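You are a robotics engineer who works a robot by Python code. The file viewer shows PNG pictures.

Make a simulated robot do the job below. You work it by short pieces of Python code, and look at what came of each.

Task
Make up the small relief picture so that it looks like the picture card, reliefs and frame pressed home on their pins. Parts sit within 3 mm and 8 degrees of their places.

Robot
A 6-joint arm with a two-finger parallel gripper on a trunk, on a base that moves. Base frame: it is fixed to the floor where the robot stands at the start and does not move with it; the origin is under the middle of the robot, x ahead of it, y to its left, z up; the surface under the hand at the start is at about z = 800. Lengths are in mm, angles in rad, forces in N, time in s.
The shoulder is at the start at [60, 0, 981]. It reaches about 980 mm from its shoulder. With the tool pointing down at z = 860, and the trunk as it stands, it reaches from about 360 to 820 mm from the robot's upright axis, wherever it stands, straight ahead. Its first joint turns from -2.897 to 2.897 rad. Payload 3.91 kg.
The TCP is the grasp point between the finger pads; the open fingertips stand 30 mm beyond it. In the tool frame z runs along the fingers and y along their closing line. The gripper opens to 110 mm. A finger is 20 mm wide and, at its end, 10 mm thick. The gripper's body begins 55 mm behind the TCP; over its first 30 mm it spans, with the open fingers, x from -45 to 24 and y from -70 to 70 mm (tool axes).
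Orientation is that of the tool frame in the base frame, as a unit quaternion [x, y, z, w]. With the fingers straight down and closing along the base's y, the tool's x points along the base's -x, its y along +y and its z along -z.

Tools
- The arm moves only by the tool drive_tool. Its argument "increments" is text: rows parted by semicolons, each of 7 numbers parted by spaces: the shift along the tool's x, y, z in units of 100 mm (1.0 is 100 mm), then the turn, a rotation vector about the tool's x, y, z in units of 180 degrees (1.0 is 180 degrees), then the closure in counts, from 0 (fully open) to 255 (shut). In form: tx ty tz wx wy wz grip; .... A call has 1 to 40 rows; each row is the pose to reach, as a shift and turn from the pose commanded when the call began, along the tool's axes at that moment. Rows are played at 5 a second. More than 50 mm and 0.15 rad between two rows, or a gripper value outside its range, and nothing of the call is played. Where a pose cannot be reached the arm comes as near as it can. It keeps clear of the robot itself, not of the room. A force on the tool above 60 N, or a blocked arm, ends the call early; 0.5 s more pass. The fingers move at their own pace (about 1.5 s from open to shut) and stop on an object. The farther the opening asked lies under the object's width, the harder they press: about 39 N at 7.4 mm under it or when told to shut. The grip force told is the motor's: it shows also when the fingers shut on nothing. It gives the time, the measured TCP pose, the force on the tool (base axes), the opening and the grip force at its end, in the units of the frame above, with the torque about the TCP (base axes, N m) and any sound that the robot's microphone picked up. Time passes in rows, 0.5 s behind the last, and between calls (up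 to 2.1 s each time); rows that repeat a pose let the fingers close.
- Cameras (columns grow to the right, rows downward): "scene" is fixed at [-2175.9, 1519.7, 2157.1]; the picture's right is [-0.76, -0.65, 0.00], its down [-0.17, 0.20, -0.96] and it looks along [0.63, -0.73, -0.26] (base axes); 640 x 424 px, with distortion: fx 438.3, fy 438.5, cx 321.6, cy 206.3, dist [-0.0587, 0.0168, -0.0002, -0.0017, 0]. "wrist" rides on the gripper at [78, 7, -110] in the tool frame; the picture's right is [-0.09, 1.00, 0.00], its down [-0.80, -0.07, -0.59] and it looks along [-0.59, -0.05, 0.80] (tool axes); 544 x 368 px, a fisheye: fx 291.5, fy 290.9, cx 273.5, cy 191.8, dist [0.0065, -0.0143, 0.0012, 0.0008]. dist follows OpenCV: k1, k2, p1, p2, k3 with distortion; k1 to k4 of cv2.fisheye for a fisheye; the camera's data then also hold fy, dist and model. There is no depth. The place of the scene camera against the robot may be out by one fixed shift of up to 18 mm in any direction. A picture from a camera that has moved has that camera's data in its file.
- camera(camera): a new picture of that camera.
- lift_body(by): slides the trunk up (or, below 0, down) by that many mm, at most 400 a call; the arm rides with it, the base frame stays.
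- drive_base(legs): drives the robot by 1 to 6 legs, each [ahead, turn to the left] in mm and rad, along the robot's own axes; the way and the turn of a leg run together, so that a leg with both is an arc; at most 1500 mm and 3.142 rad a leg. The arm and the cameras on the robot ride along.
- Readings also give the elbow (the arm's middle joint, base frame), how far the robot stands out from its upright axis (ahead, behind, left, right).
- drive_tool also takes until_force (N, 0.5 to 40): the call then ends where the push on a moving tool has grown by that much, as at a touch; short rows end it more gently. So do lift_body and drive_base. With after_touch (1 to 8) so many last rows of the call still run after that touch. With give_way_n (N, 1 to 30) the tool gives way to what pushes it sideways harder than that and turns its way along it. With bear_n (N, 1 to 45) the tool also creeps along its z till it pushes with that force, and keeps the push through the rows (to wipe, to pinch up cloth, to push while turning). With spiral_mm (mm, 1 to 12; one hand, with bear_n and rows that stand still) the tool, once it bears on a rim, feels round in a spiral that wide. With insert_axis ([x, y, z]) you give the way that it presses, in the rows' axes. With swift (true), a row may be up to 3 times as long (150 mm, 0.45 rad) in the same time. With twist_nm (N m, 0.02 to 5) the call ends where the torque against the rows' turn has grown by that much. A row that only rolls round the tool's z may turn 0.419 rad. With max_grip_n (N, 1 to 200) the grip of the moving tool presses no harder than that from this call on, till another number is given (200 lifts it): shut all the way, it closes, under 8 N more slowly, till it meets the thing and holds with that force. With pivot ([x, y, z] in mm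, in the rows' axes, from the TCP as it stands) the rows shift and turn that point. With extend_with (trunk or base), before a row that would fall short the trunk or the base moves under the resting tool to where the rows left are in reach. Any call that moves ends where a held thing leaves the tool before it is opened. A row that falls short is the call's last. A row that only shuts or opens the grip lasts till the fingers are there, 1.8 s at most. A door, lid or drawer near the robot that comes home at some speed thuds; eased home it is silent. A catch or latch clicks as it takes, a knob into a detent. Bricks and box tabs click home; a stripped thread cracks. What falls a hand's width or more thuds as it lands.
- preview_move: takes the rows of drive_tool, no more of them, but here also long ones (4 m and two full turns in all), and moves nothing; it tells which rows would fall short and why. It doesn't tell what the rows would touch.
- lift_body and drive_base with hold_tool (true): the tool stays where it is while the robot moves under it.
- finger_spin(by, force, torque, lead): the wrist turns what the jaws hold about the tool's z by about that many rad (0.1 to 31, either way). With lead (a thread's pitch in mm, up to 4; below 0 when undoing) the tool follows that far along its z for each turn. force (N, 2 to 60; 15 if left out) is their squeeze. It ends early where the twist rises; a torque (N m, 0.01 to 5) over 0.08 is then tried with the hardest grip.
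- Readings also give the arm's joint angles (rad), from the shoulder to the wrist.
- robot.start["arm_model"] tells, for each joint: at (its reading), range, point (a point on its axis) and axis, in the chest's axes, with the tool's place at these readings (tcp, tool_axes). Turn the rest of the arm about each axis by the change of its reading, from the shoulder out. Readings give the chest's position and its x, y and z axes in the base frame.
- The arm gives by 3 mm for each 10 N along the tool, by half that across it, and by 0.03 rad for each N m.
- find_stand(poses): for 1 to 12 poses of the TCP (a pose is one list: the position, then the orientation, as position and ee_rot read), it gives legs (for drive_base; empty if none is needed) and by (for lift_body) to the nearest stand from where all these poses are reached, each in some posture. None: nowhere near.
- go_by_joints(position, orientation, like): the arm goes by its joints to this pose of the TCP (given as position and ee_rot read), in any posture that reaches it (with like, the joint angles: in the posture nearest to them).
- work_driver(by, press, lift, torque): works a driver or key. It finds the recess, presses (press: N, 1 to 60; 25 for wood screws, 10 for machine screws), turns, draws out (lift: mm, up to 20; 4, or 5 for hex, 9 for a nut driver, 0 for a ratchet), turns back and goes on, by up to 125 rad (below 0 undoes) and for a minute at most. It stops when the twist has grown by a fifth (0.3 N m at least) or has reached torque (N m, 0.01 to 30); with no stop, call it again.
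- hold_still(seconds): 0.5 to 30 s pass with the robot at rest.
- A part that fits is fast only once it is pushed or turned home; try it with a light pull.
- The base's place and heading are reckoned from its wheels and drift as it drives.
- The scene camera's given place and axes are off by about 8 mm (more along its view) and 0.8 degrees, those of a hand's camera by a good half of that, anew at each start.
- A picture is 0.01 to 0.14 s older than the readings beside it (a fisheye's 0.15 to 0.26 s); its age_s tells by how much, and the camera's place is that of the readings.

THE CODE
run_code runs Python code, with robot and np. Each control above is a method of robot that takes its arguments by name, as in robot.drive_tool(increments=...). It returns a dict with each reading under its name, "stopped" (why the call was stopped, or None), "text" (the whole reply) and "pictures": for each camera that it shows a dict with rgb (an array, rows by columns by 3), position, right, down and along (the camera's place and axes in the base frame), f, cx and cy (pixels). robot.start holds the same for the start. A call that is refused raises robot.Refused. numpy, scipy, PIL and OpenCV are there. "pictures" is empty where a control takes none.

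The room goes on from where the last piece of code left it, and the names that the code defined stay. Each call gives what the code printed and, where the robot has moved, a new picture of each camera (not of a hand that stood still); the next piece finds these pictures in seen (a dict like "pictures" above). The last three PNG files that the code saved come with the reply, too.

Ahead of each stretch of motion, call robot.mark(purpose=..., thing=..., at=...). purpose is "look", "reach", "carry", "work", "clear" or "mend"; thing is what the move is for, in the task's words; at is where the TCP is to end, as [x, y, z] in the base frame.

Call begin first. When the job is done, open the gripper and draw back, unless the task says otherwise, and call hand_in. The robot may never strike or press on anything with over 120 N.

Request:
begin()

```text
The code runs in /workdir/runs/start0.
time: 0.0
position: [428.2, 22.8, 1142.5]
ee_rot: [0.0, 1.0, 0.0, 0.0]
wrist_force: [0.4, -0.5, 0.2]
wrist_torque: [0.04, -0.02, 0.01]
width: 110.1
grip_force: 0.1
joint angles: [-0.063, -0.096, 0.0, 1.864, 0.0, 1.374, 0.063]
elbow: [59.0, -0.9, 1385.0]
trunk travel left (down, up): [-406.0, 204.0]
robot x, y, heading: [-2.2, -3.0, 0.002]
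stands out: [474.0, 260.0, 266.0, 263.0]
chest position: [-0.8, -0.3, 981.2]
chest axes: [[1.0, 0.0, 0.0], [0.0, 1.0, 0.0], [0.0, 0.0, 1.0]]
at 0 s; pictures: scene, wrist
```

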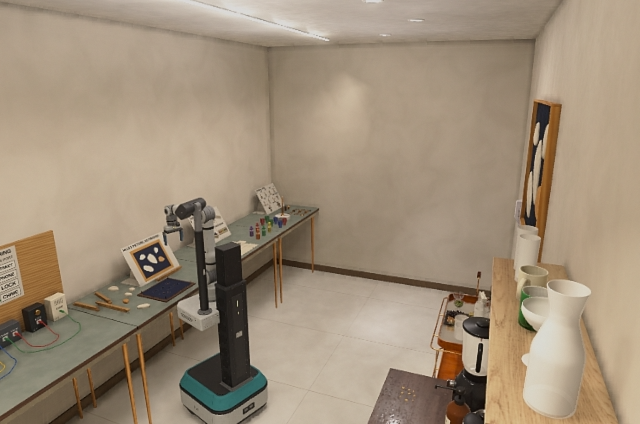

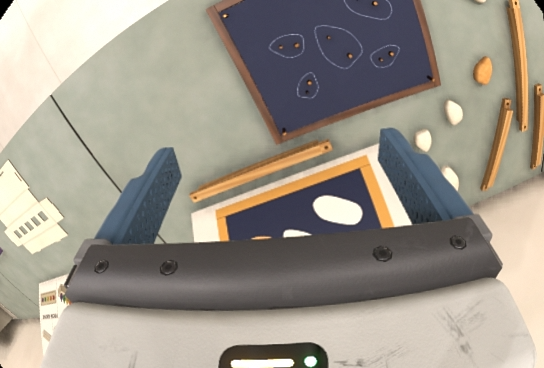

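```python
import cv2
from PIL import Image
print(robot.start.keys())
for k,p in robot.start['pictures'].items():
    print(k,{a:b for a,b in p.items() if a!='rgb'})
print(robot.start['arm_model'])
s=robot.start['pictures']['scene']['rgb']; w=robot.start['pictures']['wrist']['rgb']
Image.fromarray(s[190:340,50:250]).resize((1400,1050),Image.LANCZOS).save('s.png')
Image.fromarray(w).resize((1632,1104),Image.LANCZOS).save('w.png')
```

```text
dict_keys(['stopped', 'text', 'time', 'position', 'ee_rot', 'wrist_force', 'wrist_torque', 'width', 'grip_force', 'joint angles', 'elbow', 'trunk travel left (down, up)', 'robot x, y, heading', 'stands out', 'chest position', 'chest axes', 'pictures', 'arm_model'])
scene {'position': array([-2175.9,  1519.7,  2157.1]), 'right': array([-0.7591, -0.651 ,  0.    ]), 'down': array([-0.171 ,  0.1993, -0.9649]), 'along': array([ 0.6281, -0.7324, -0.2626]), 'f': 438.3, 'cx': 321.6, 'cy': 206.3, 'fy': 438.5, 'dist': array([-0.0587,  0.0168, -0.0002, -0.0017,  0.    ]), 'model': 'radial', 'age_s': 0.041}
wrist {'position': array([ 351.1,   29.7, 1252. ]), 'right': array([ 8.95e-02,  9.96e-01, -5.00e-04]), 'down': array([ 0.8   , -0.0716,  0.5958]), 'along': array([ 0.5934, -0.0537, -0.8031]), 'f': 291.5, 'cx': 273.5, 'cy': 191.8, 'fy': 290.9, 'dist': array([ 0.0065, -0.0143,  0.0012,  0.0008]), 'model': 'fisheye', 'age_s': 0.158}
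{'at': [-0.06213, -0.09617, 0.0, 1.86331, 0.0, 1.37445, 0.06231], 'range': [[-2.86234, 2.86234], [-1.46608, 2.05949], [0.0, 0.0], [0.03491, 2.56563], [-2.86234, 2.86234], [-2.00713, 2.00713], [-3.00197, 3.00197]], 'point': [[60.0, 0.0, -159.8], [60.0, 0.0, 0.2], [48.5, -0.7, 119.6], [59.2, -0.1, 401.9], [182.4, 7.6, 415.9], [428.7, 22.9, 366.8], [428.7, 22.9, 296.8]], 'axis': [[0.0, 0.0, -1.0], [-0.0621, 0.9981, 0.0], [0.0, 0.0, 0.0], [-0.0621, 0.9981, 0.0], [0.9789, 0.0609, -0.195], [-0.0621, 0.9981, 0.0], [0.0001, 0.0, -1.0]], 'slides': [False, False, False, False, False, False, False], 'tcp': [428.7, 22.9, 161.8], 'tool_axes': [[-1.0, 0.0001, -0.0001], [0.0001, 1.0, 0.0], [0.0001, 0.0, -1.0]]}
at 0 s; pictures: s.png, w.png
```

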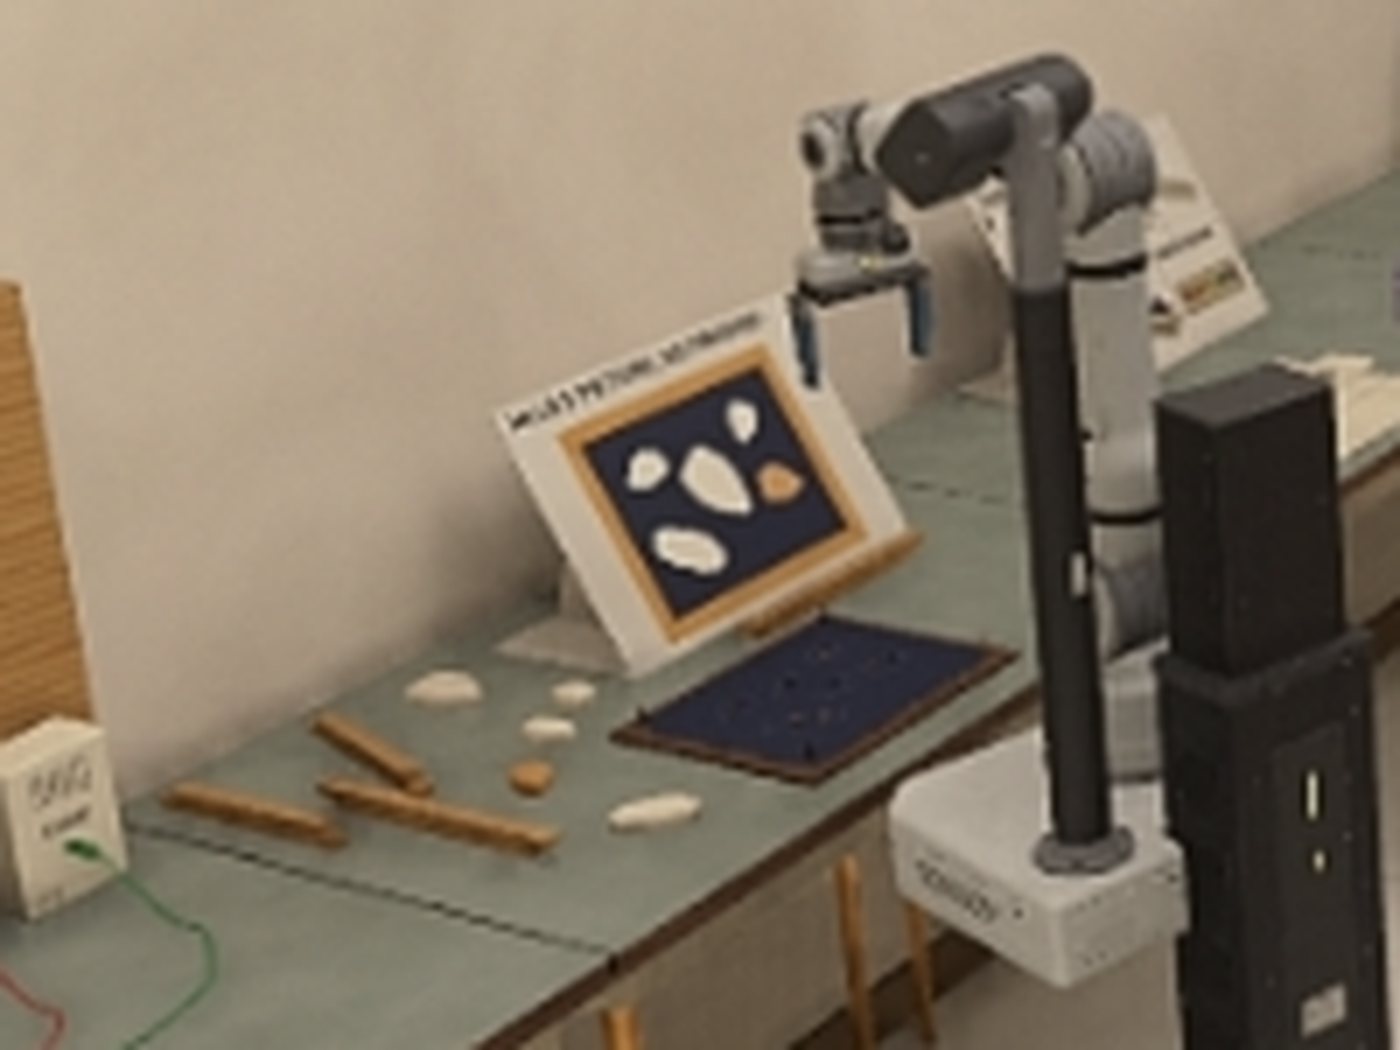

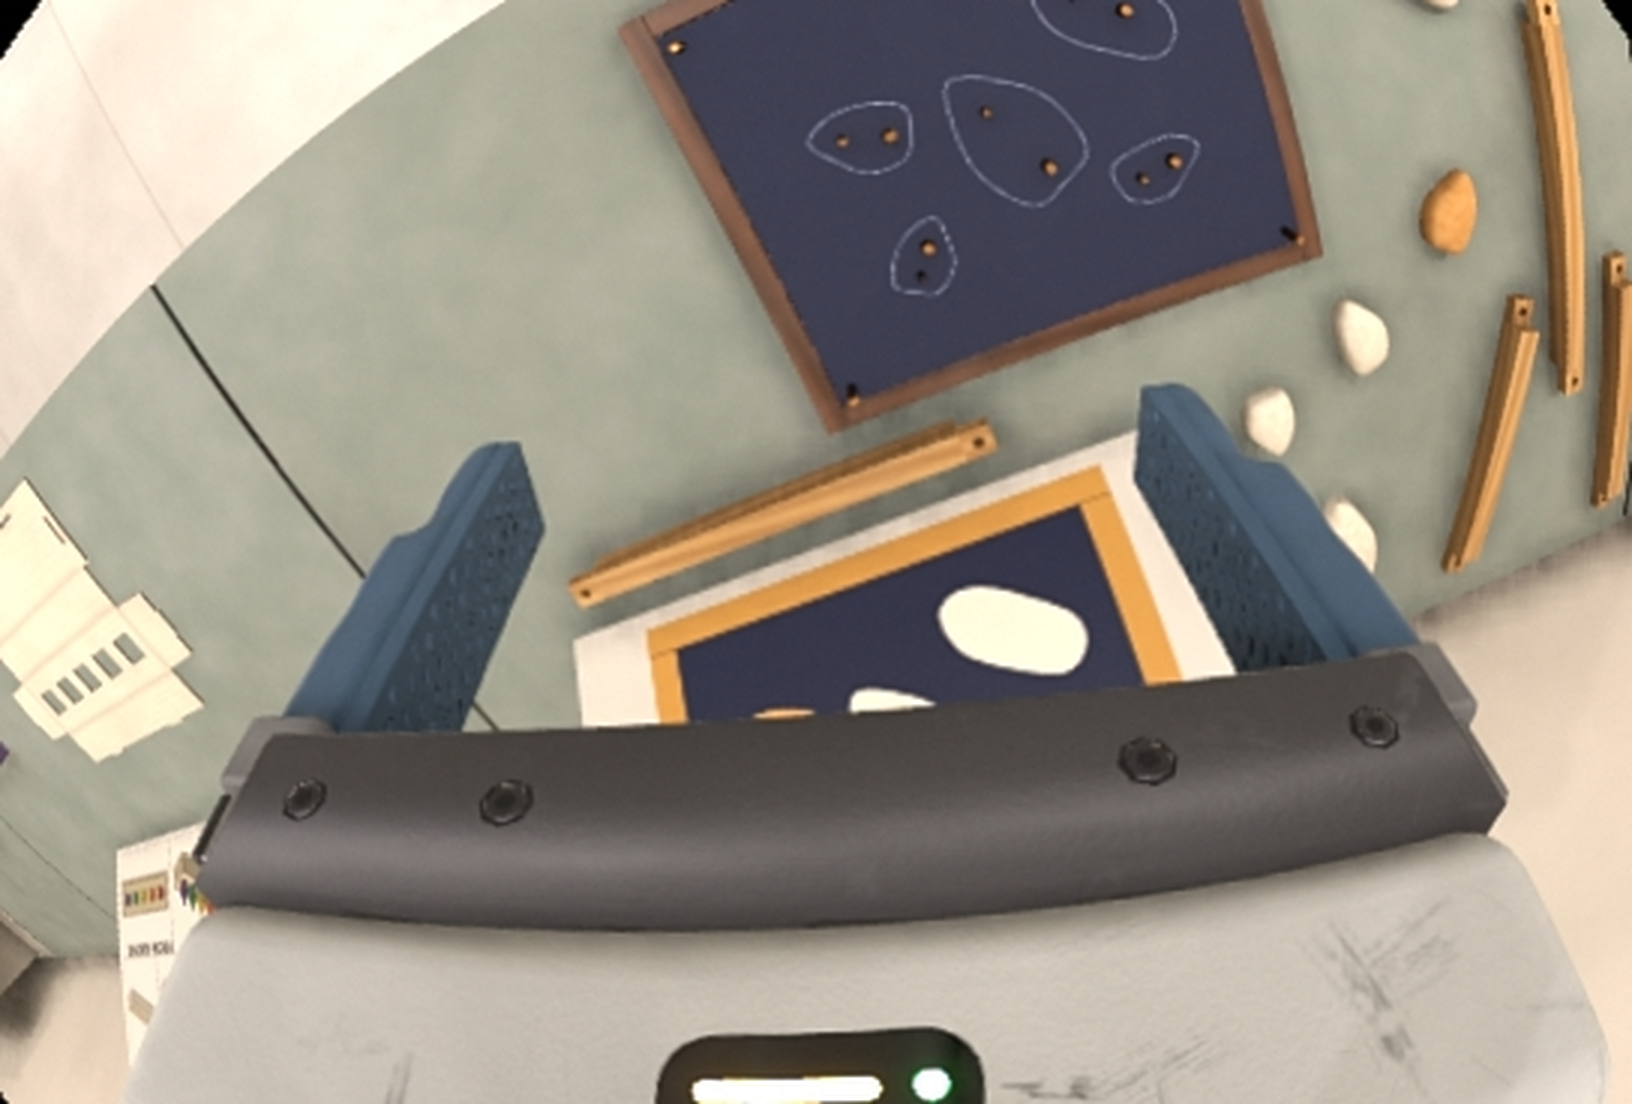

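```python
from scipy.spatial.transform import Rotation as Rot
def camR(p): return np.array([p['right'],p['down'],p['along']],float)
def proj(p,P):
    P=np.asarray(P,float); sh=P.shape[:-1]
    X=(P.reshape(-1,3)-p['position'])@camR(p).T
    d=p['dist']
    if p['model']=='fisheye':
        r=np.hypot(X[:,0],X[:,1]); th=np.arctan2(r,X[:,2])
        td=th*(1+d[0]*th**2+d[1]*th**4+d[2]*th**6+d[3]*th**8)
        s=td/np.maximum(r,1e-9)
        u=X[:,0]*s; v=X[:,1]*s
    else:
        x=X[:,0]/X[:,2]; y=X[:,1]/X[:,2]; r2=x*x+y*y
        k=1+d[0]*r2+d[1]*r2**2+d[4]*r2**3
        u=x*k+2*d[2]*x*y+d[3]*(r2+2*x*x); v=y*k+d[2]*(r2+2*y*y)+2*d[3]*x*y
    return np.stack([u*p['f']+p['cx'],v*p['fy']+p['cy']],-1).reshape(sh+(2,))
def ray(p,uv):
    uv=np.asarray(uv,float).reshape(-1,2)
    u=(uv[:,0]-p['cx'])/p['f']; v=(uv[:,1]-p['cy'])/p['fy']; d=p['dist']
    if p['model']=='fisheye':
        td=np.hypot(u,v); th=td.copy()
        for i in range(20):
            th=td/(1+d[0]*th**2+d[1]*th**4+d[2]*th**6+d[3]*th**8)
        s=np.sin(th)/np.maximum(td,1e-9)
        X=np.stack([u*s,v*s,np.cos(th)],-1)
    else:
        K=np.array([[p['f'],0,p['cx']],[0,p['fy'],p['cy']],[0,0,1]])
        n=cv2.undistortPoints(uv.reshape(-1,1,2),K,np.array(d)).reshape(-1,2)
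        X=np.c_[n,np.ones(len(n))]; X/=np.linalg.norm(X,axis=1)[:,None]
    return X@camR(p)
def onz(p,uv,z):
    r=ray(p,uv); t=(z-p['position'][2])/r[:,2]
    return p['position']+r*t[:,None]
def ortho(p,z,x0,x1,y0,y1,s=2,grid=50,name=None,gain=1.0,gamma=1.0):
    # picture: up = +x, left = +y
    xs=x1-(np.arange(int((x1-x0)*s))+.0)/s; ys=y1-(np.arange(int((y1-y0)*s))+.0)/s
    X,Y=np.meshgrid(xs,ys,indexing='ij')
    uv=proj(p,np.stack([X,Y,np.full_like(X,z)],-1)).astype(np.float32)
    im=cv2.remap(np.ascontiguousarray(p['rgb']),uv[...,0],uv[...,1],cv2.INTER_CUBIC)
    if gain!=1 or gamma!=1: im=(np.clip((im/255.)**gamma*gain,0,1)*255).astype(np.uint8)
    if grid:
        ov=im.copy()
        for x in np.arange(np.ceil(x0/grid)*grid,x1,grid):
            r=int(round((x1-x)*s)); cv2.line(ov,(0,r),(im.shape[1],r),(255,255,0),1)
        for y in np.arange(np.ceil(y0/grid)*grid,y1,grid):
            c=int(round((y1-y)*s)); cv2.line(ov,(c,0),(c,im.shape[0]),(255,255,0),1)
        im=cv2.addWeighted(ov,.3,im,.7,0)
        for x in np.arange(np.ceil(x0/grid)*grid,x1,grid):
            cv2.putText(im,'%d'%x,(2,int((x1-x)*s)-2),0,.45,(255,0,0),1)
        for y in np.arange(np.ceil(y0/grid)*grid,y1,grid):
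            cv2.putText(im,'%d'%y,(int((y1-y)*s)+2,12),0,.45,(255,0,0),1)
    if name: Image.fromarray(im).save(name)
    return im
W0=robot.start['pictures']['wrist']; S0=robot.start['pictures']['scene']
ortho(W0,800,250,900,-300,650,1.6,name='o1.png')
ortho(S0,800,250,900,-300,650,1.6,name='o2.png');
```

```text
at 0 s; pictures: o1.png, o2.png
```

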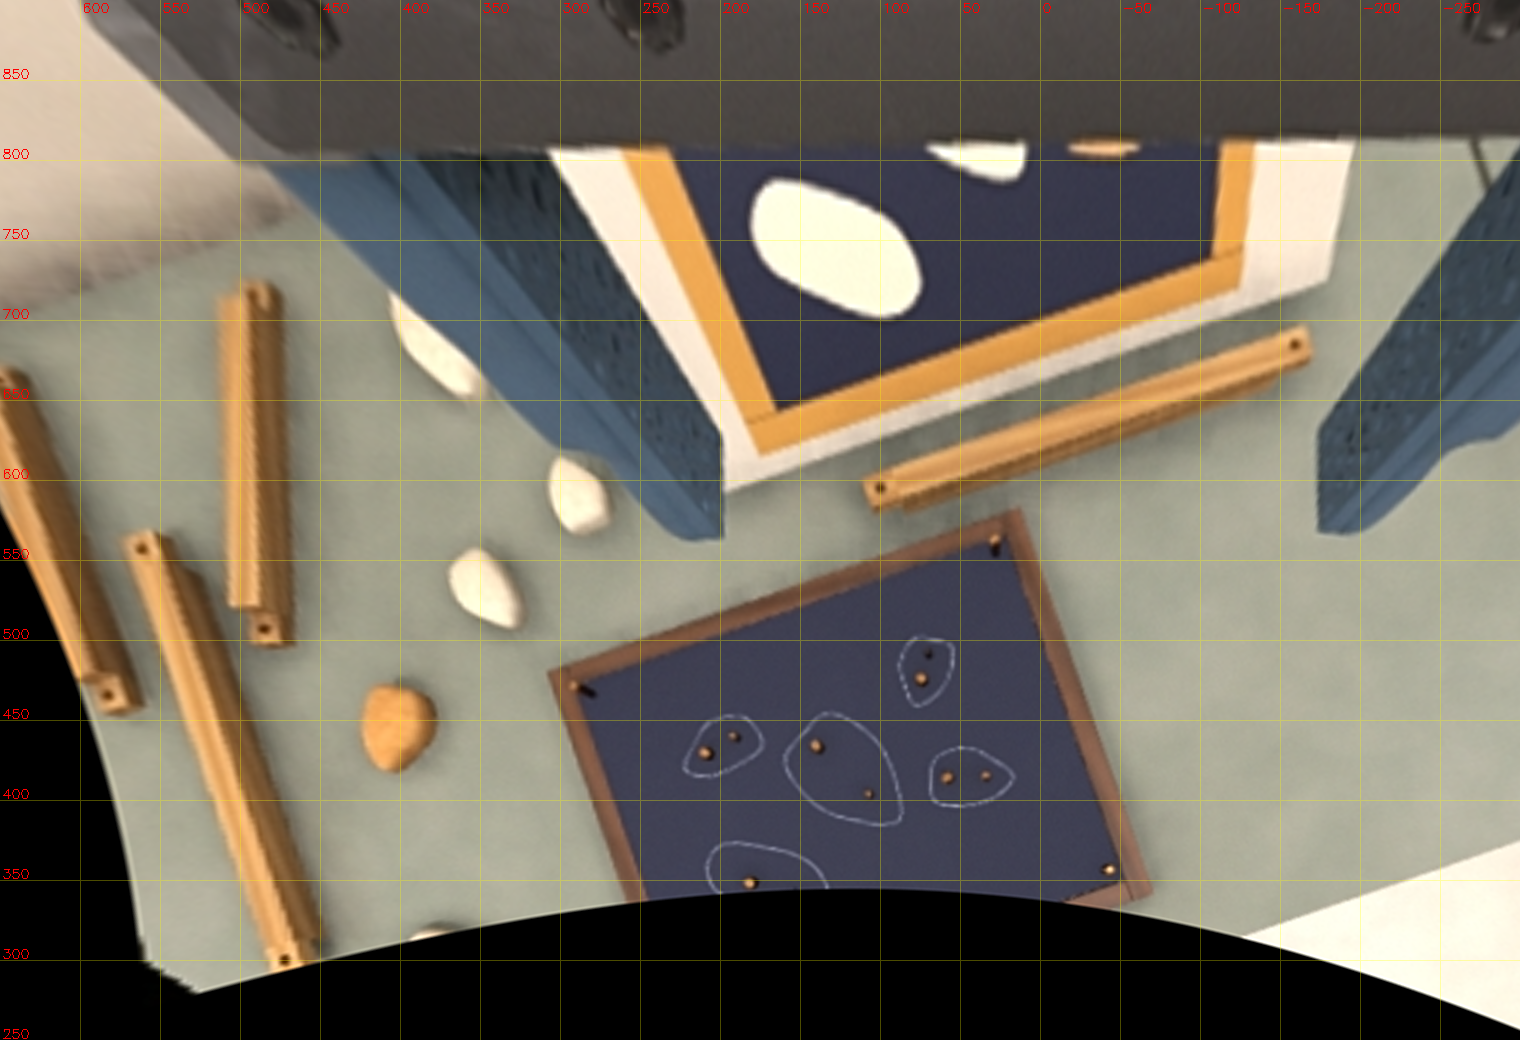

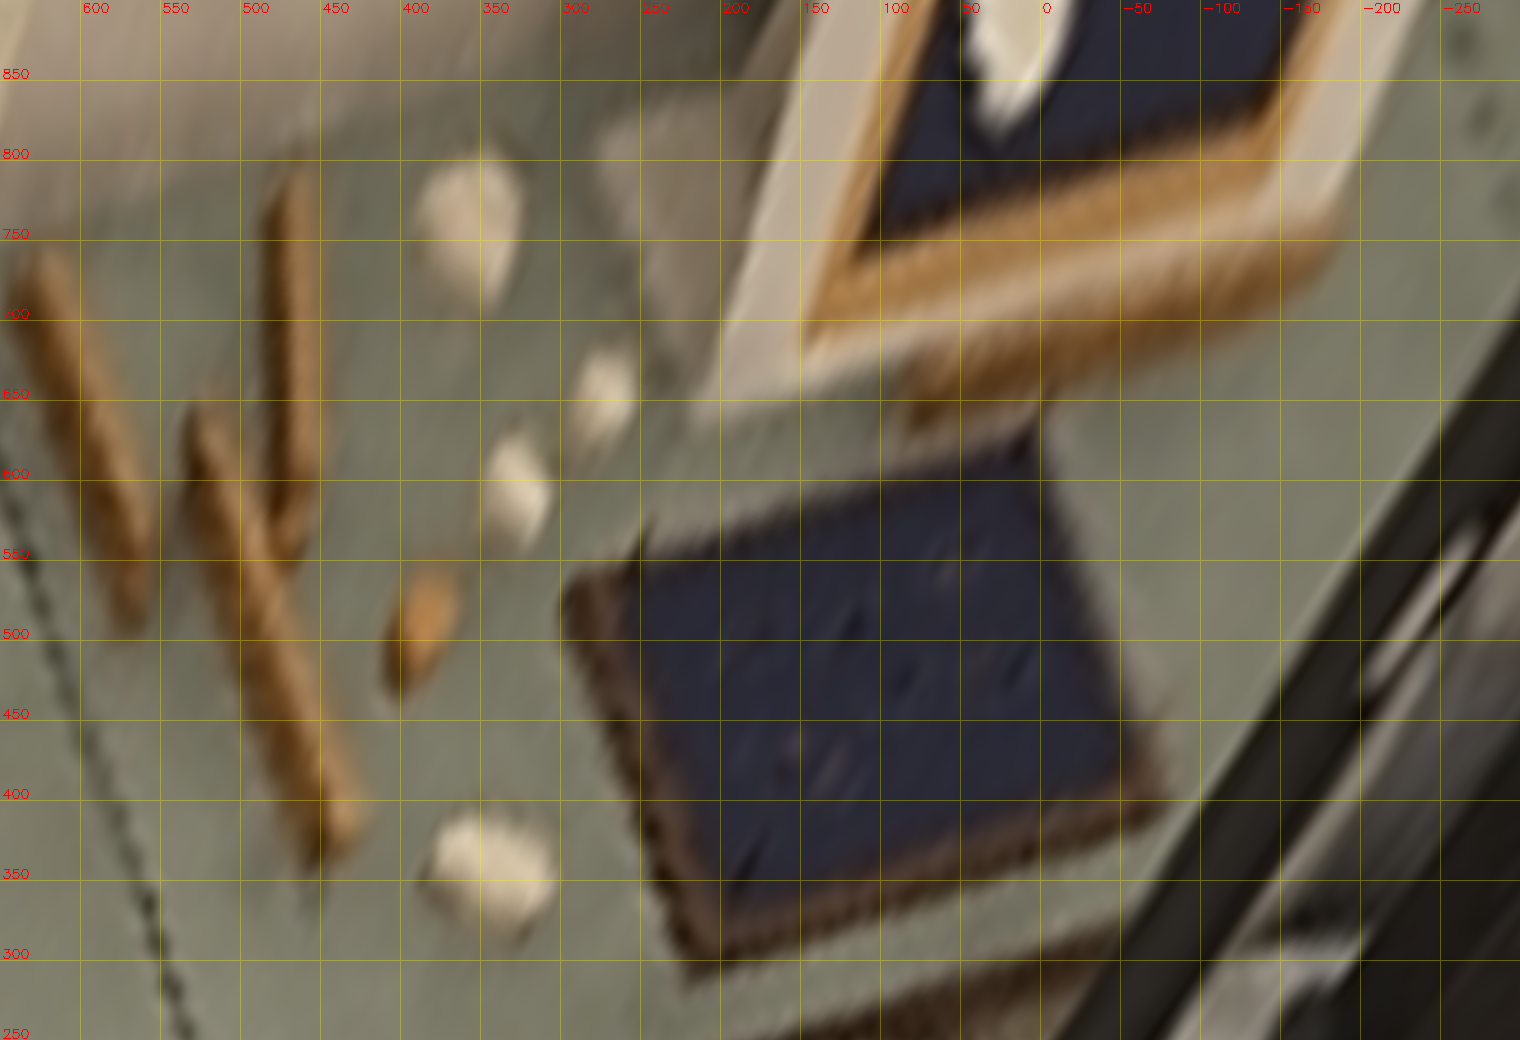

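```python
R0=Rot.from_quat([0,1,0,0])
def RY(deg): return Rot.from_euler('z',deg,degrees=True)*R0
def yaw_of(R):
    M=(R*R0.inv()).as_matrix(); return np.degrees(np.arctan2(M[1,0]-M[0,1],M[0,0]+M[1,1]))
poses={'A':(675,370,832,40),'B':(587,283,832,27),'C':(530,342,832,38),'D':(445,395,832,0),'E':(295,360,832,70),
'L1':(630,-28,835,-71),'L2':(425,495,835,19),'S1':(600,475,835,0),'S2':(558,595,835,19),
'near':(312,85,845,-71),'left':(365,245,845,19),'right':(455,-5,845,19),'far':(510,155,845,-71),'O2':(348,168,842,70)}
p0=np.array(robot.start['position'])
for k,(x,y,z,a) in poses.items():
    d=R0.inv().apply(np.array([x,y,z])-p0)/100; rv=(R0.inv()*RY(a)).as_rotvec()/np.pi
    r=robot.preview_move(increments=' '.join('%.4f'%v for v in [*d,*rv])+' 0')
    print(k,r['text'][:400])
print(robot.find_stand(poses=[[x,y,z,*RY(a).as_quat()] for k,(x,y,z,a) in poses.items() if k not in 'BC'])['text'])
```

```text
A every row is in reach
B every row is in reach
C every row is in reach
D every row is in reach
E every row is in reach
L1 every row is in reach
L2 every row is in reach
S1 every row is in reach
S2 would fall short: row 1 (row 1: the arm is stretched; short by 7.0 mm and 0.0 rad; no clear posture reaches the last pose from here; it does with the base 100.0 mm ahead and 0.0 to the left; it does with the tool turned by [0.471, -0.227, 0.0] rad about the base axes; with extend_with the robot looks for a place from which the rows are in reach)
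near would fall short: row 1 (row 1: joint 3 at its end (1 is at the shoulder); short by 34.0 mm and 0.122 rad; the last pose is in reach with the trunk moved by -100.0 mm; with extend_with the robot looks for a place from which the rows are in reach)
left every row is in reach
right every row is in reach
far every row is in reach
O2 every row is in reach
legs: [[0.0, -1.571], [-150.0, 0.0], [0.0, 1.571]]
by: -100.0
at 0 s; pictures: scene, wrist
```

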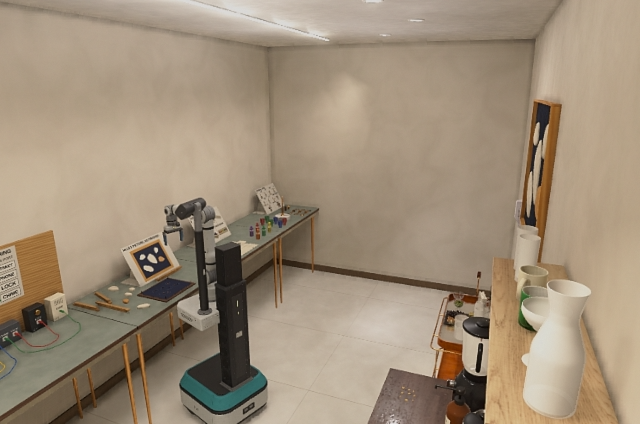

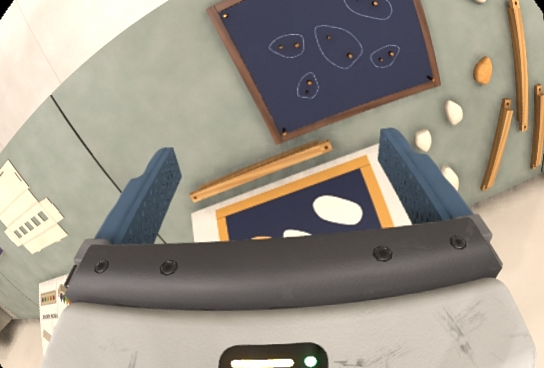

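```python
r=robot.camera(camera='wrist'); print(r['text']); print(r.keys())
a=r['pictures']['wrist']; print({k:v for k,v in a.items() if k!='rgb'})
print(np.abs(a['rgb'].astype(float)-W0['rgb']).mean(), np.abs(seen['wrist']['rgb'].astype(float)-W0['rgb']).mean())
print(robot.start['position'],robot.start['ee_rot'])
import os; print(os.listdir('.'))
```

```text
taken
dict_keys(['stopped', 'text', 'taken', 'pictures'])
{'position': array([ 351.1,   29.7, 1252. ]), 'right': array([ 8.95e-02,  9.96e-01, -5.00e-04]), 'down': array([ 0.8   , -0.0716,  0.5958]), 'along': array([ 0.5934, -0.0537, -0.8031]), 'f': 291.5, 'cx': 273.5, 'cy': 191.8, 'fy': 290.9, 'dist': array([ 0.0065, -0.0143,  0.0012,  0.0008]), 'model': 'fisheye', 'age_s': 0.158}
5.21078431372549 4.624908421248934
[428.2, 22.8, 1142.5] [0.0, 1.0, 0.0, 0.0]
['now.json', '.link', '.new', '.mark', 's.png', 'w.png', '.shown', 'o1.png', 'printed.txt', 'o2.png', 'pics']
at 0 s; pictures: none, as the robot has not moved
```

```python
import time, pickle
def avg(cam='wrist',n=6):
    acc=0
    for i in range(n):
        p=robot.camera(camera=cam)['pictures'][cam]; acc=acc+p['rgb'].astype(np.float32)
    p=dict(p); p['f32']=acc/n; p['rgb']=np.clip(acc/n+.5,0,255).astype(np.uint8); return p
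t=time.time(); W0=avg('wrist',8); print(time.time()-t); S0=avg('scene',8); print(time.time()-t)
Image.fromarray(W0['rgb'][0:220,180:544]).resize((364*4,220*4),Image.BICUBIC).save('w.png')
Image.fromarray(S0['rgb'][225:320,65:205]).resize((1400,950),Image.BICUBIC).save('s.png')
```

```text
3.1580758094787598
6.1282148361206055
at 0 s; pictures: w.png, s.png
```

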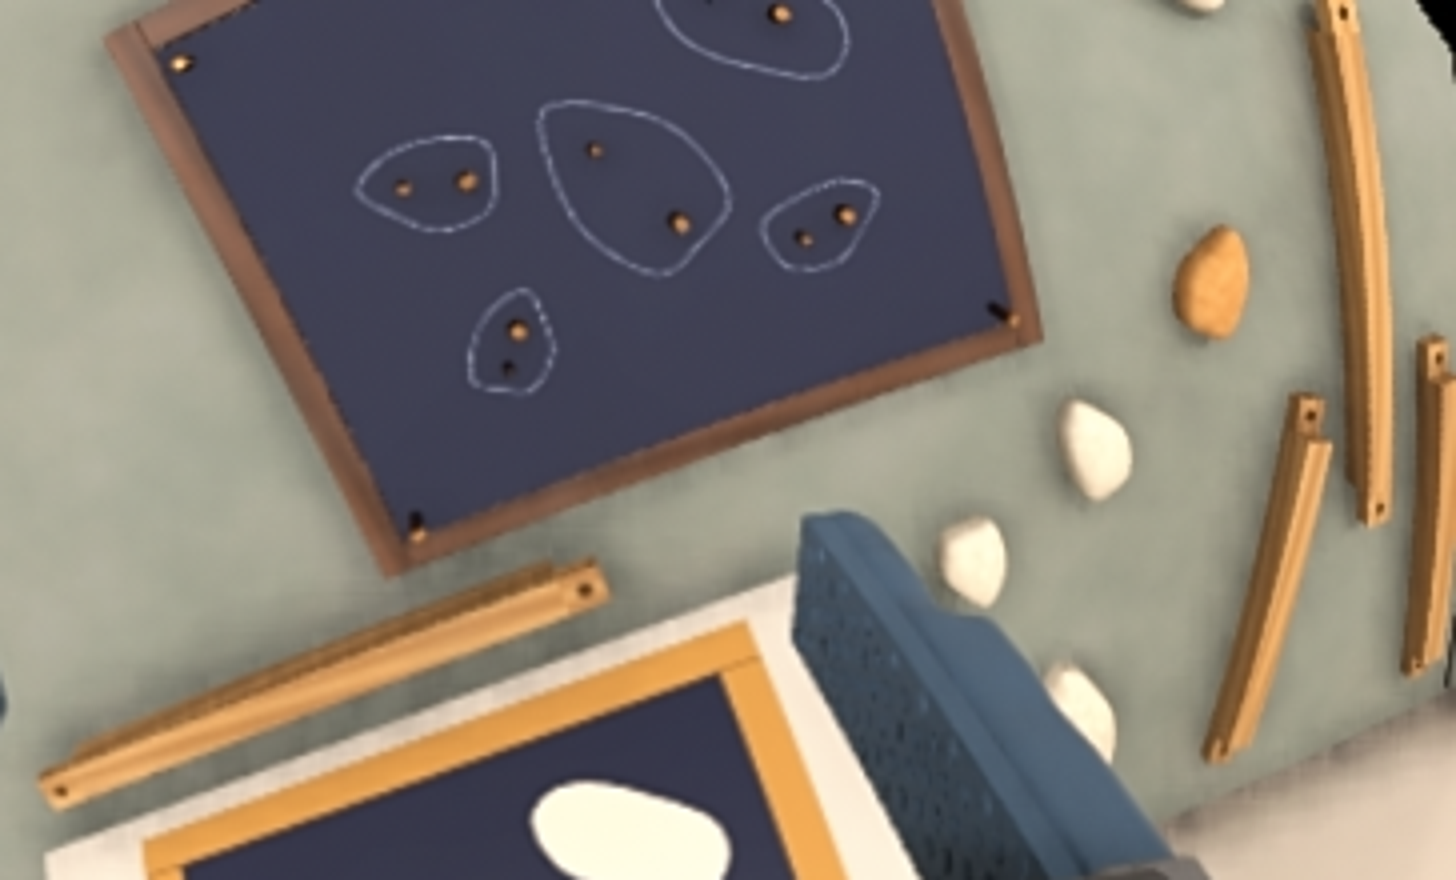

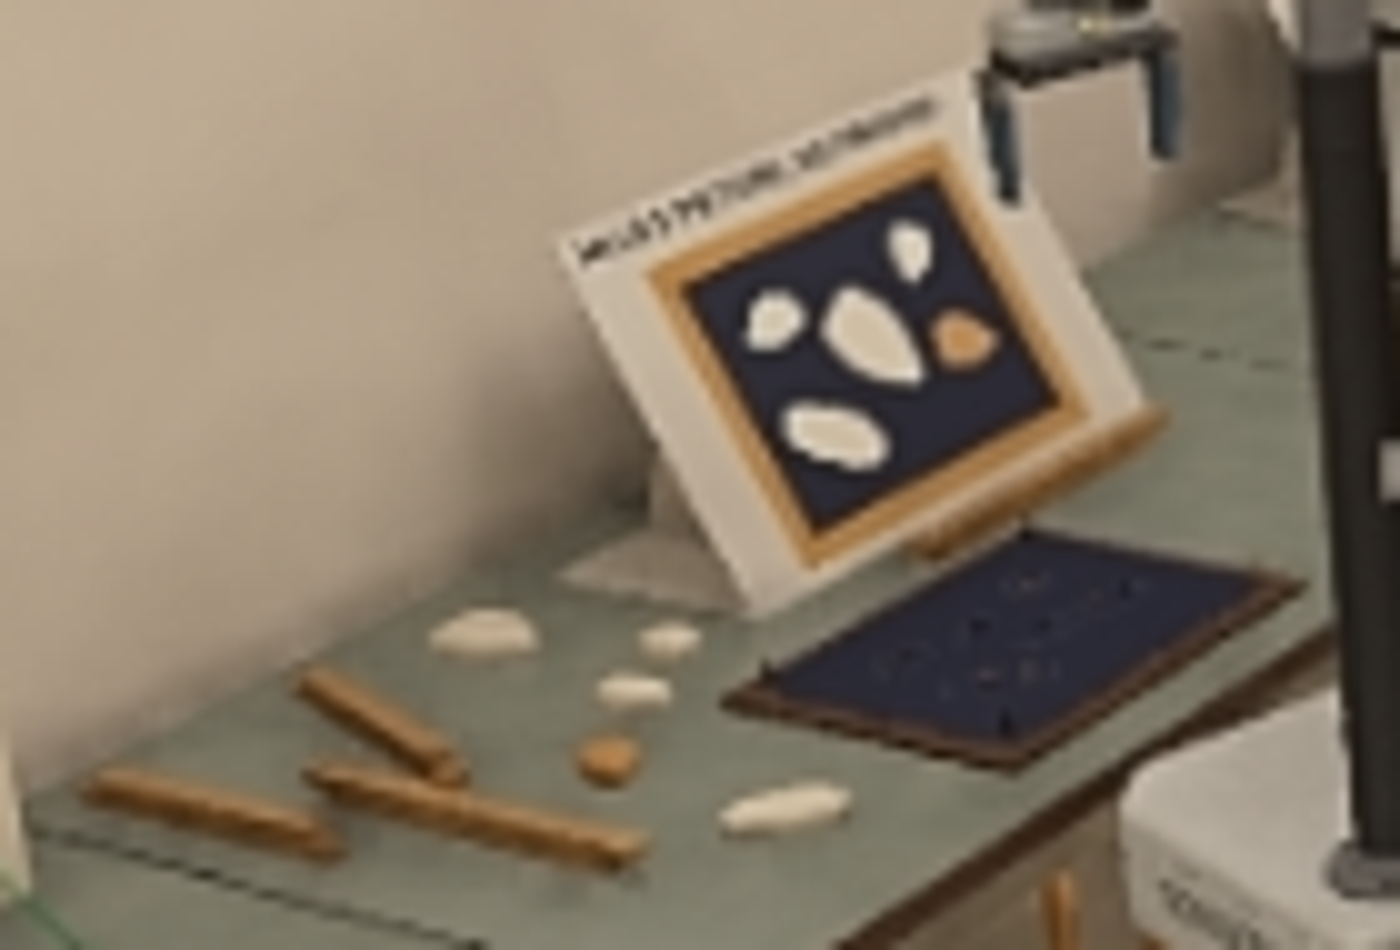

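```python
from scipy.interpolate import PchipInterpolator, CubicSpline
class St: pass
ST=St(); ST.p=np.array(robot.start['position'],float); ST.R=Rot.from_quat(robot.start['ee_rot']); ST.g=0; ST.last=robot.start
LOG=[]; PICS=[]
def cnt(w): return int(round(np.clip((110-w)/110*255,0,255)))
def rowstr(rows):
    out=[]
    for p,R,g in rows:
        d=ST.R.inv().apply(np.asarray(p,float)-ST.p)/100; rv=(ST.R.inv()*R).as_rotvec()/np.pi
        out.append(' '.join('%.5f'%v for v in [*d,*rv])+' %d'%g)
    return '; '.join(out)
def meas(r=None):
    r=r or ST.last; return np.array(r['position'],float),Rot.from_quat(r['ee_rot'])
def show(r):
    p,R=meas(r); z=R.apply([0,0,1])
    print('t',r['time'],'pos',p,'yaw %.2f'%yaw_of(R),'tilt',np.round(z[:2],4),'F',r['wrist_force'],'T',r['wrist_torque'],'w',r['width'],'gf',r['grip_force'],'stop',r['stopped'],'chest',r['chest position'])
    ex={k:v for k,v in r.items() if k not in robot.start and k!='pictures'}
    if ex: print('   ',ex)
def play(rows,**kw):
    r=robot.drive_tool(increments=rowstr(rows),**kw); LOG.append(r); ST.last=r
    if r['stopped'] or 'bear_n' in kw or 'give_way_n' in kw:
        ST.p,ST.R=meas(r)
    else:
        ST.p=np.array(rows[-1][0],float); ST.R=rows[-1][1]
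    ST.g=rows[-1][2]; show(r); return r
def path(wps,g=None,v=35,wv=0.13,gstart=0.0):
    # wps: list of (x,y,z,yaw deg); smooth path from the commanded pose
    y0=yaw_of(ST.R); 
    while wps[0][3]-y0>180: y0+=360
    while wps[0][3]-y0<-180: y0-=360
    tilt=(ST.R*RY(y0).inv()).as_rotvec()
    P=np.array([[*ST.p,y0]]+[list(w) for w in wps],float)
    def cost(D): return np.maximum(np.linalg.norm(D[:,:3],axis=1)/v,np.abs(np.radians(D[:,3]))/wv)
    s=np.r_[0,np.cumsum(cost(np.diff(P,axis=0))+1e-6)]
    f=PchipInterpolator(s,P); u=np.linspace(0,s[-1],600); Q=f(u)
    c=np.r_[0,np.cumsum(cost(np.diff(Q,axis=0))+1e-9)]
    n=max(1,int(np.ceil(c[-1]+ (1.3 if c[-1]>0.3 else 0))))
    st=np.ones(n)
    if n>=3: st[0]=.45; st[-1]=.3
    elif n==2: st[-1]=.6
    fr=np.cumsum(st)/st.sum(); Q=f(np.interp(fr*c[-1],c,u))
    rows=[]
    for q,a in zip(Q,fr):
        rows.append((q[:3],Rot.from_rotvec(tilt*(1-a))*RY(q[3]),ST.g if (g is None or a<gstart) else g))
    return rows
def go(*wps,g=None,v=35,wv=0.13,gstart=0.0,**kw):
    rows=path(wps,g,v,wv,gstart)
    t=robot.preview_move(increments=rowstr(rows))['text']
    if 'every row' not in t and 'extend_with' not in kw: print('NOT MOVED',t); raise RuntimeError(t)
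    return play(rows,**kw)
def snap(n=8):
    p=avg('wrist',n); p['tp'],p['tR']=meas(); p['width']=ST.last['width']; p['q']=ST.last['joint angles']; p['id']=len(PICS); PICS.append(p); print('pic',p['id']); return p
W0['tp'],W0['tR']=meas(robot.start); W0['id']=0; W0['width']=110.1; W0['q']=robot.start['joint angles']; PICS.append(W0)
def big(p,name='w.png',box=None,s=3):
    x0,y0,x1,y1=box or (0,0,p['rgb'].shape[1],p['rgb'].shape[0])
    Image.fromarray(p['rgb'][y0:y1,x0:x1]).resize(((x1-x0)*s,(y1-y0)*s),Image.BICUBIC).save(name)
robot.mark(purpose='reach',thing='large white relief',at=[298,358,834])
go((375,130,1020,55),g=cnt(75))
p=snap(); big(p); ortho(p,800,200,800,-100,650,2,name='o1.png');
```

```text
t 2.3 pos [ 375.2  131.4 1019.6] yaw 54.92 tilt [-0.0036 -0.0018] F [0.1, 0.7, -0.7] T [0.0, 0.01, -0.02] w 75.4 gf 0.1 stop None chest [-0.7, -0.3, 981.2]
    {"joints allow a turn about the tool's z of": [3.491, -2.443]}
pic 1
at 2 s; pictures: scene, wrist, w.png, o1.png
```

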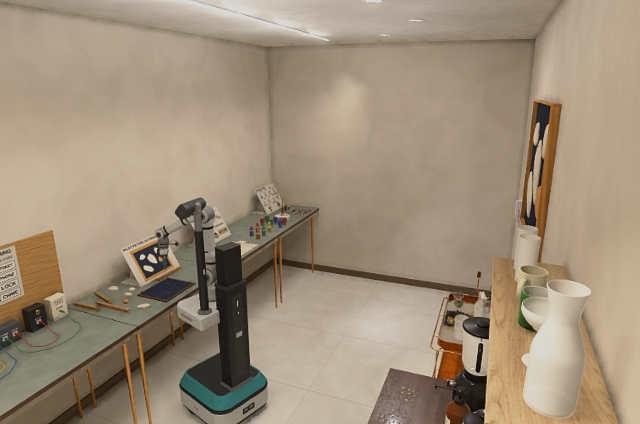

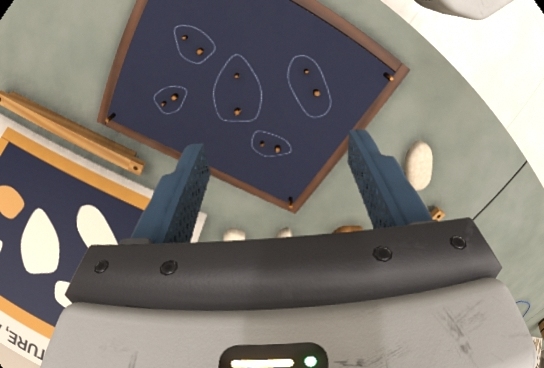

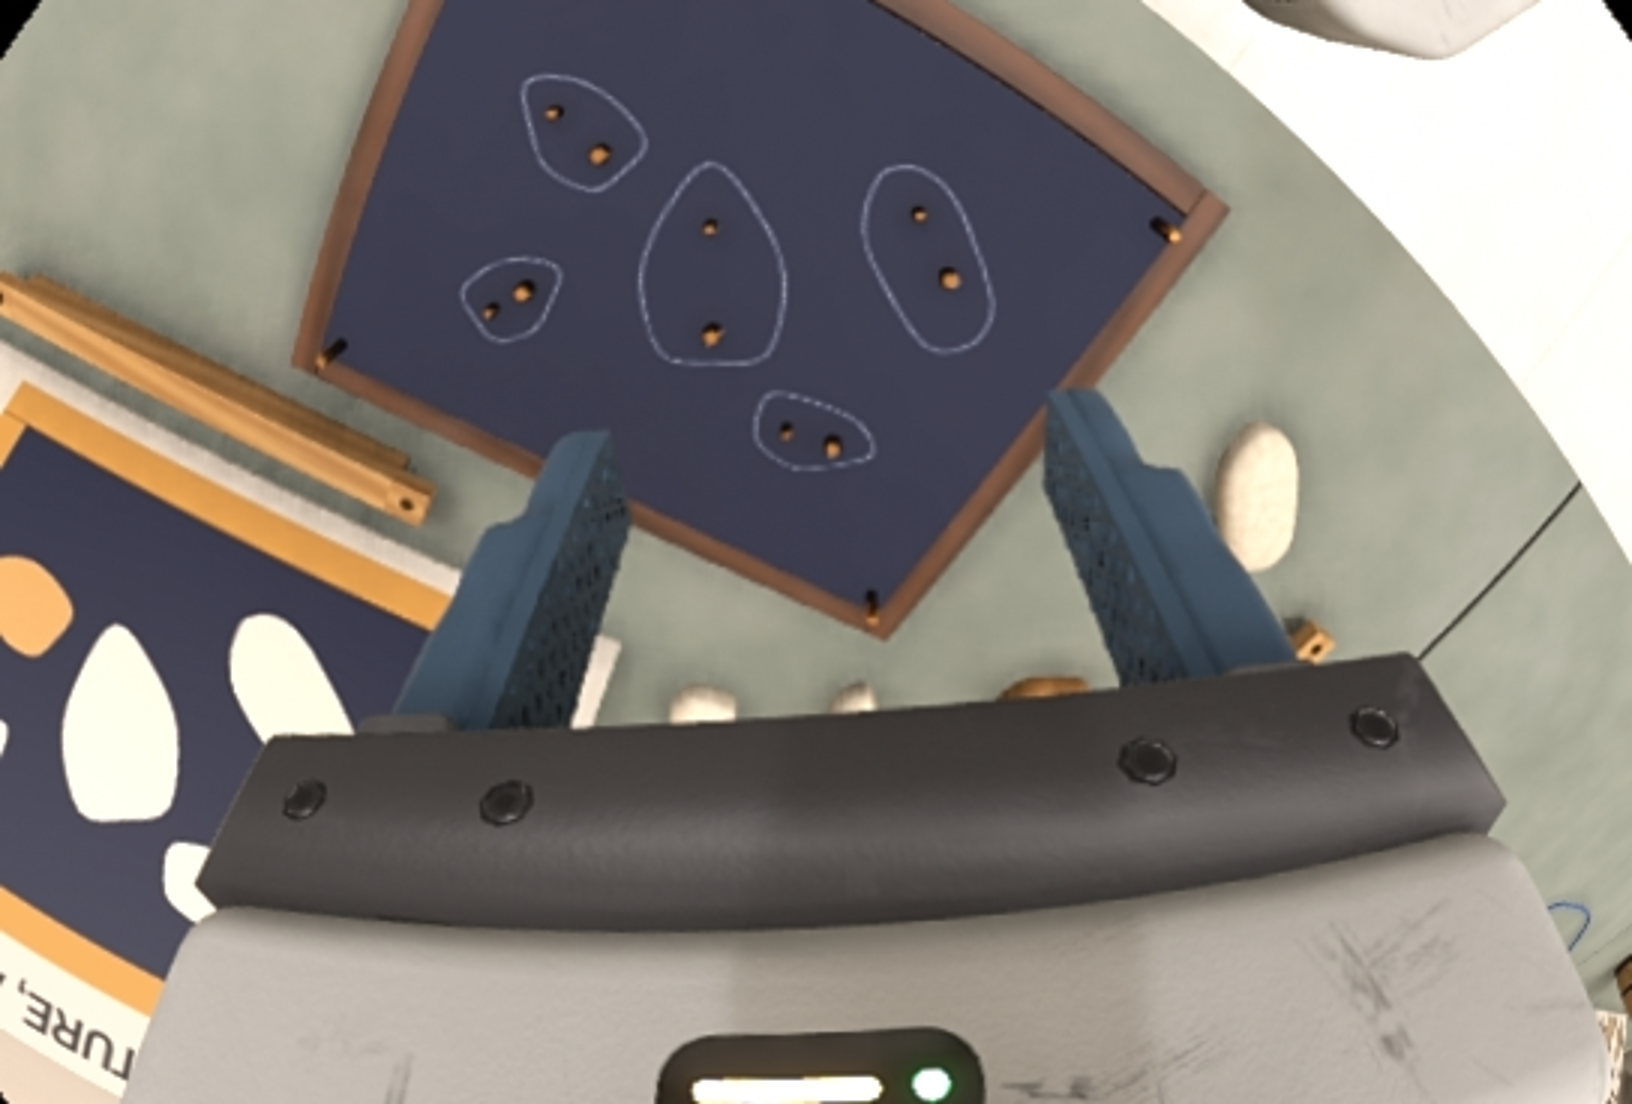

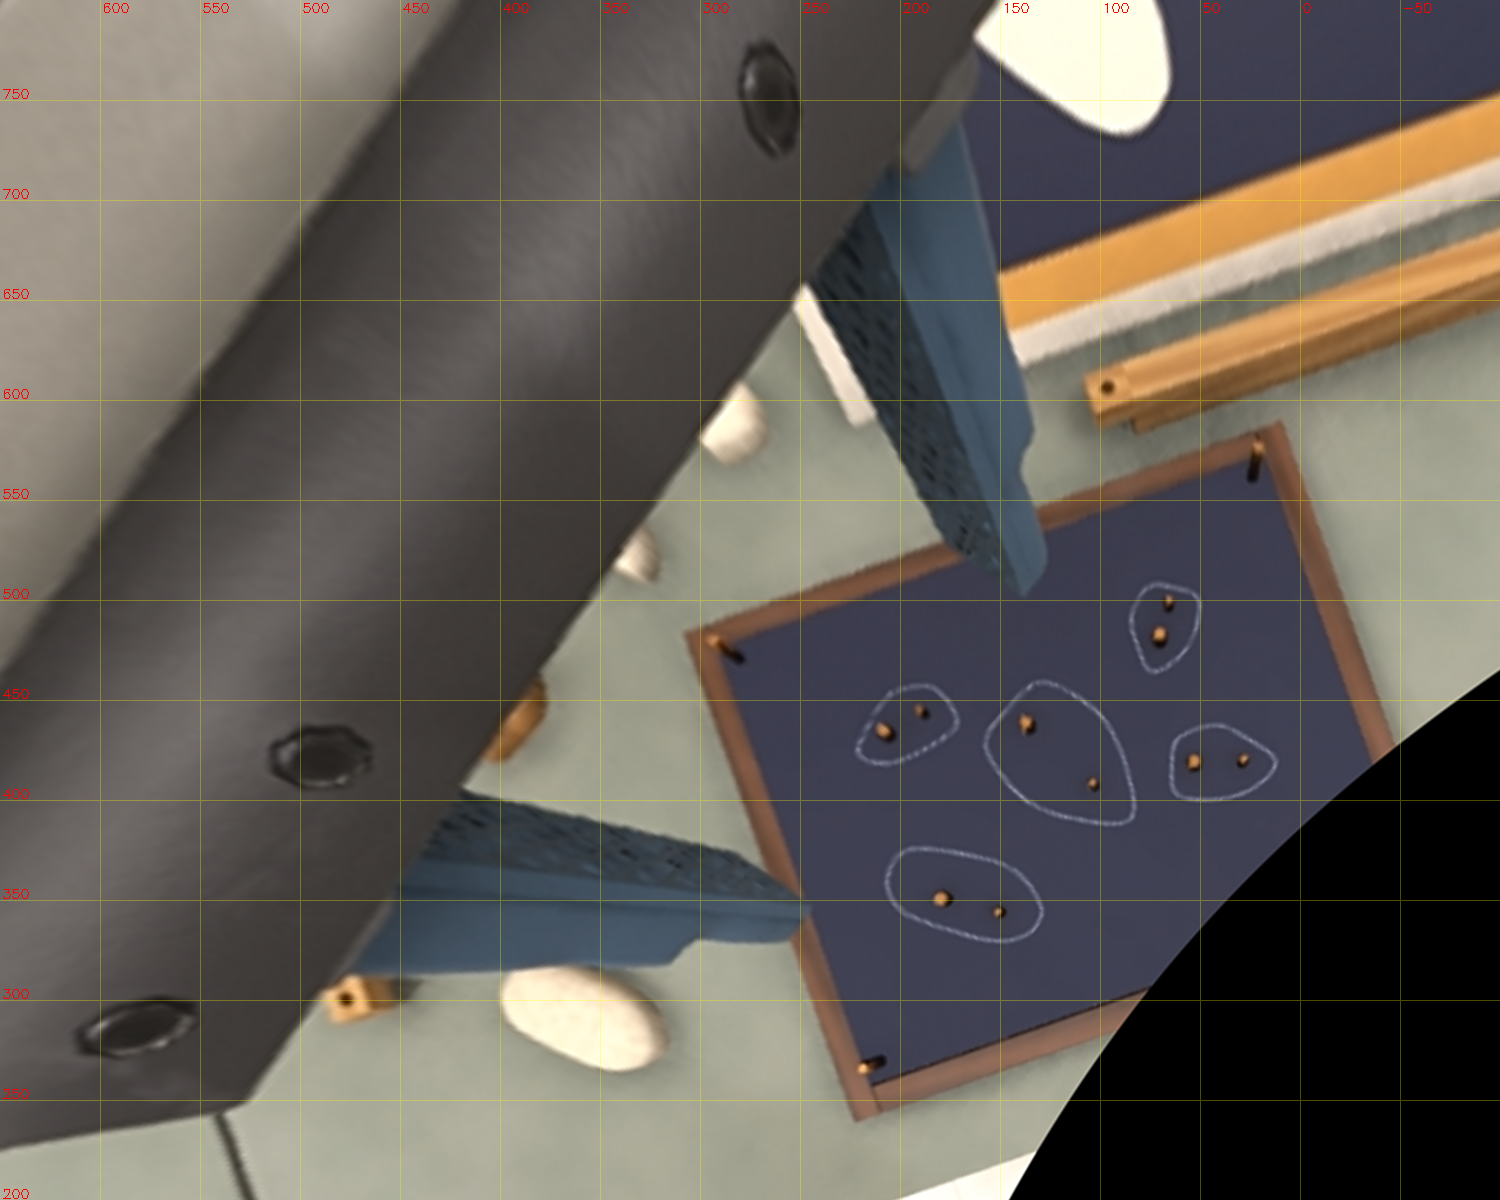

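```python
go((305,330,925,67),g=cnt(68))
p=snap(); big(p); ortho(p,800,200,550,200,550,4,name='o1.png');
for p in PICS:
    print(p['tR'].as_quat(), p['tR'].inv().apply(p['position']-p['tp']), (p['tR'].inv()*Rot.from_matrix(camR(p).T)).as_rotvec(), p['age_s'])
print(ST.last['text'])
```

```text
t 4.4 pos [305.4 331.2 924.7] yaw 66.90 tilt [ 0.005  -0.0039] F [-0.4, -0.6, 0.6] T [-0.01, 0.03, -0.06] w 67.8 gf 0.0 stop None chest [-0.6, -0.2, 981.2]
    {"joints allow a turn about the tool's z of": [3.142, -2.793]}
pic 2
[0. 1. 0. 0.] [  77.1    6.9 -109.5] [-0.48231724 -0.52837996  1.59789904] 0.158
[-0.46116282  0.88731328  0.         -0.00200071] [  78.69853457    6.44038831 -111.20958617] [-0.48159427 -0.52837443  1.5957749 ] 0.153
[-0.55122963  0.83434758 -0.00300125  0.00100042] [  78.81989097    7.31559569 -110.61770585] [-0.48497336 -0.52571494  1.59726335] 0.175
time: 4.4
position: [305.4, 331.2, 924.7]
ee_rot: [-0.551, 0.834, -0.003, 0.001]
wrist_force: [-0.4, -0.6, 0.6]
wrist_torque: [-0.01, 0.03, -0.06]
width: 67.8
grip_force: 0.0
joint angles: [-0.935, 0.215, 0.0, 2.138, -0.007, 0.789, -0.229]
elbow: [131.0, 96.6, 1363.7]
joints allow a turn about the tool's z of: [3.142, -2.793]
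trunk travel left (down, up): [-406.0, 204.0]
robot x, y, heading: [-2.2, -3.0, 0.002]
stands out: [366.0, 260.0, 391.0, 263.0]
chest position: [-0.6, -0.2, 981.2]
chest axes: [[1.0, 0.0, -0.0002], [0.0, 1.0, -0.0002], [0.0002, 0.0002, 1.0]]
at 4 s; pictures: scene, wrist, w.png, o1.png
```

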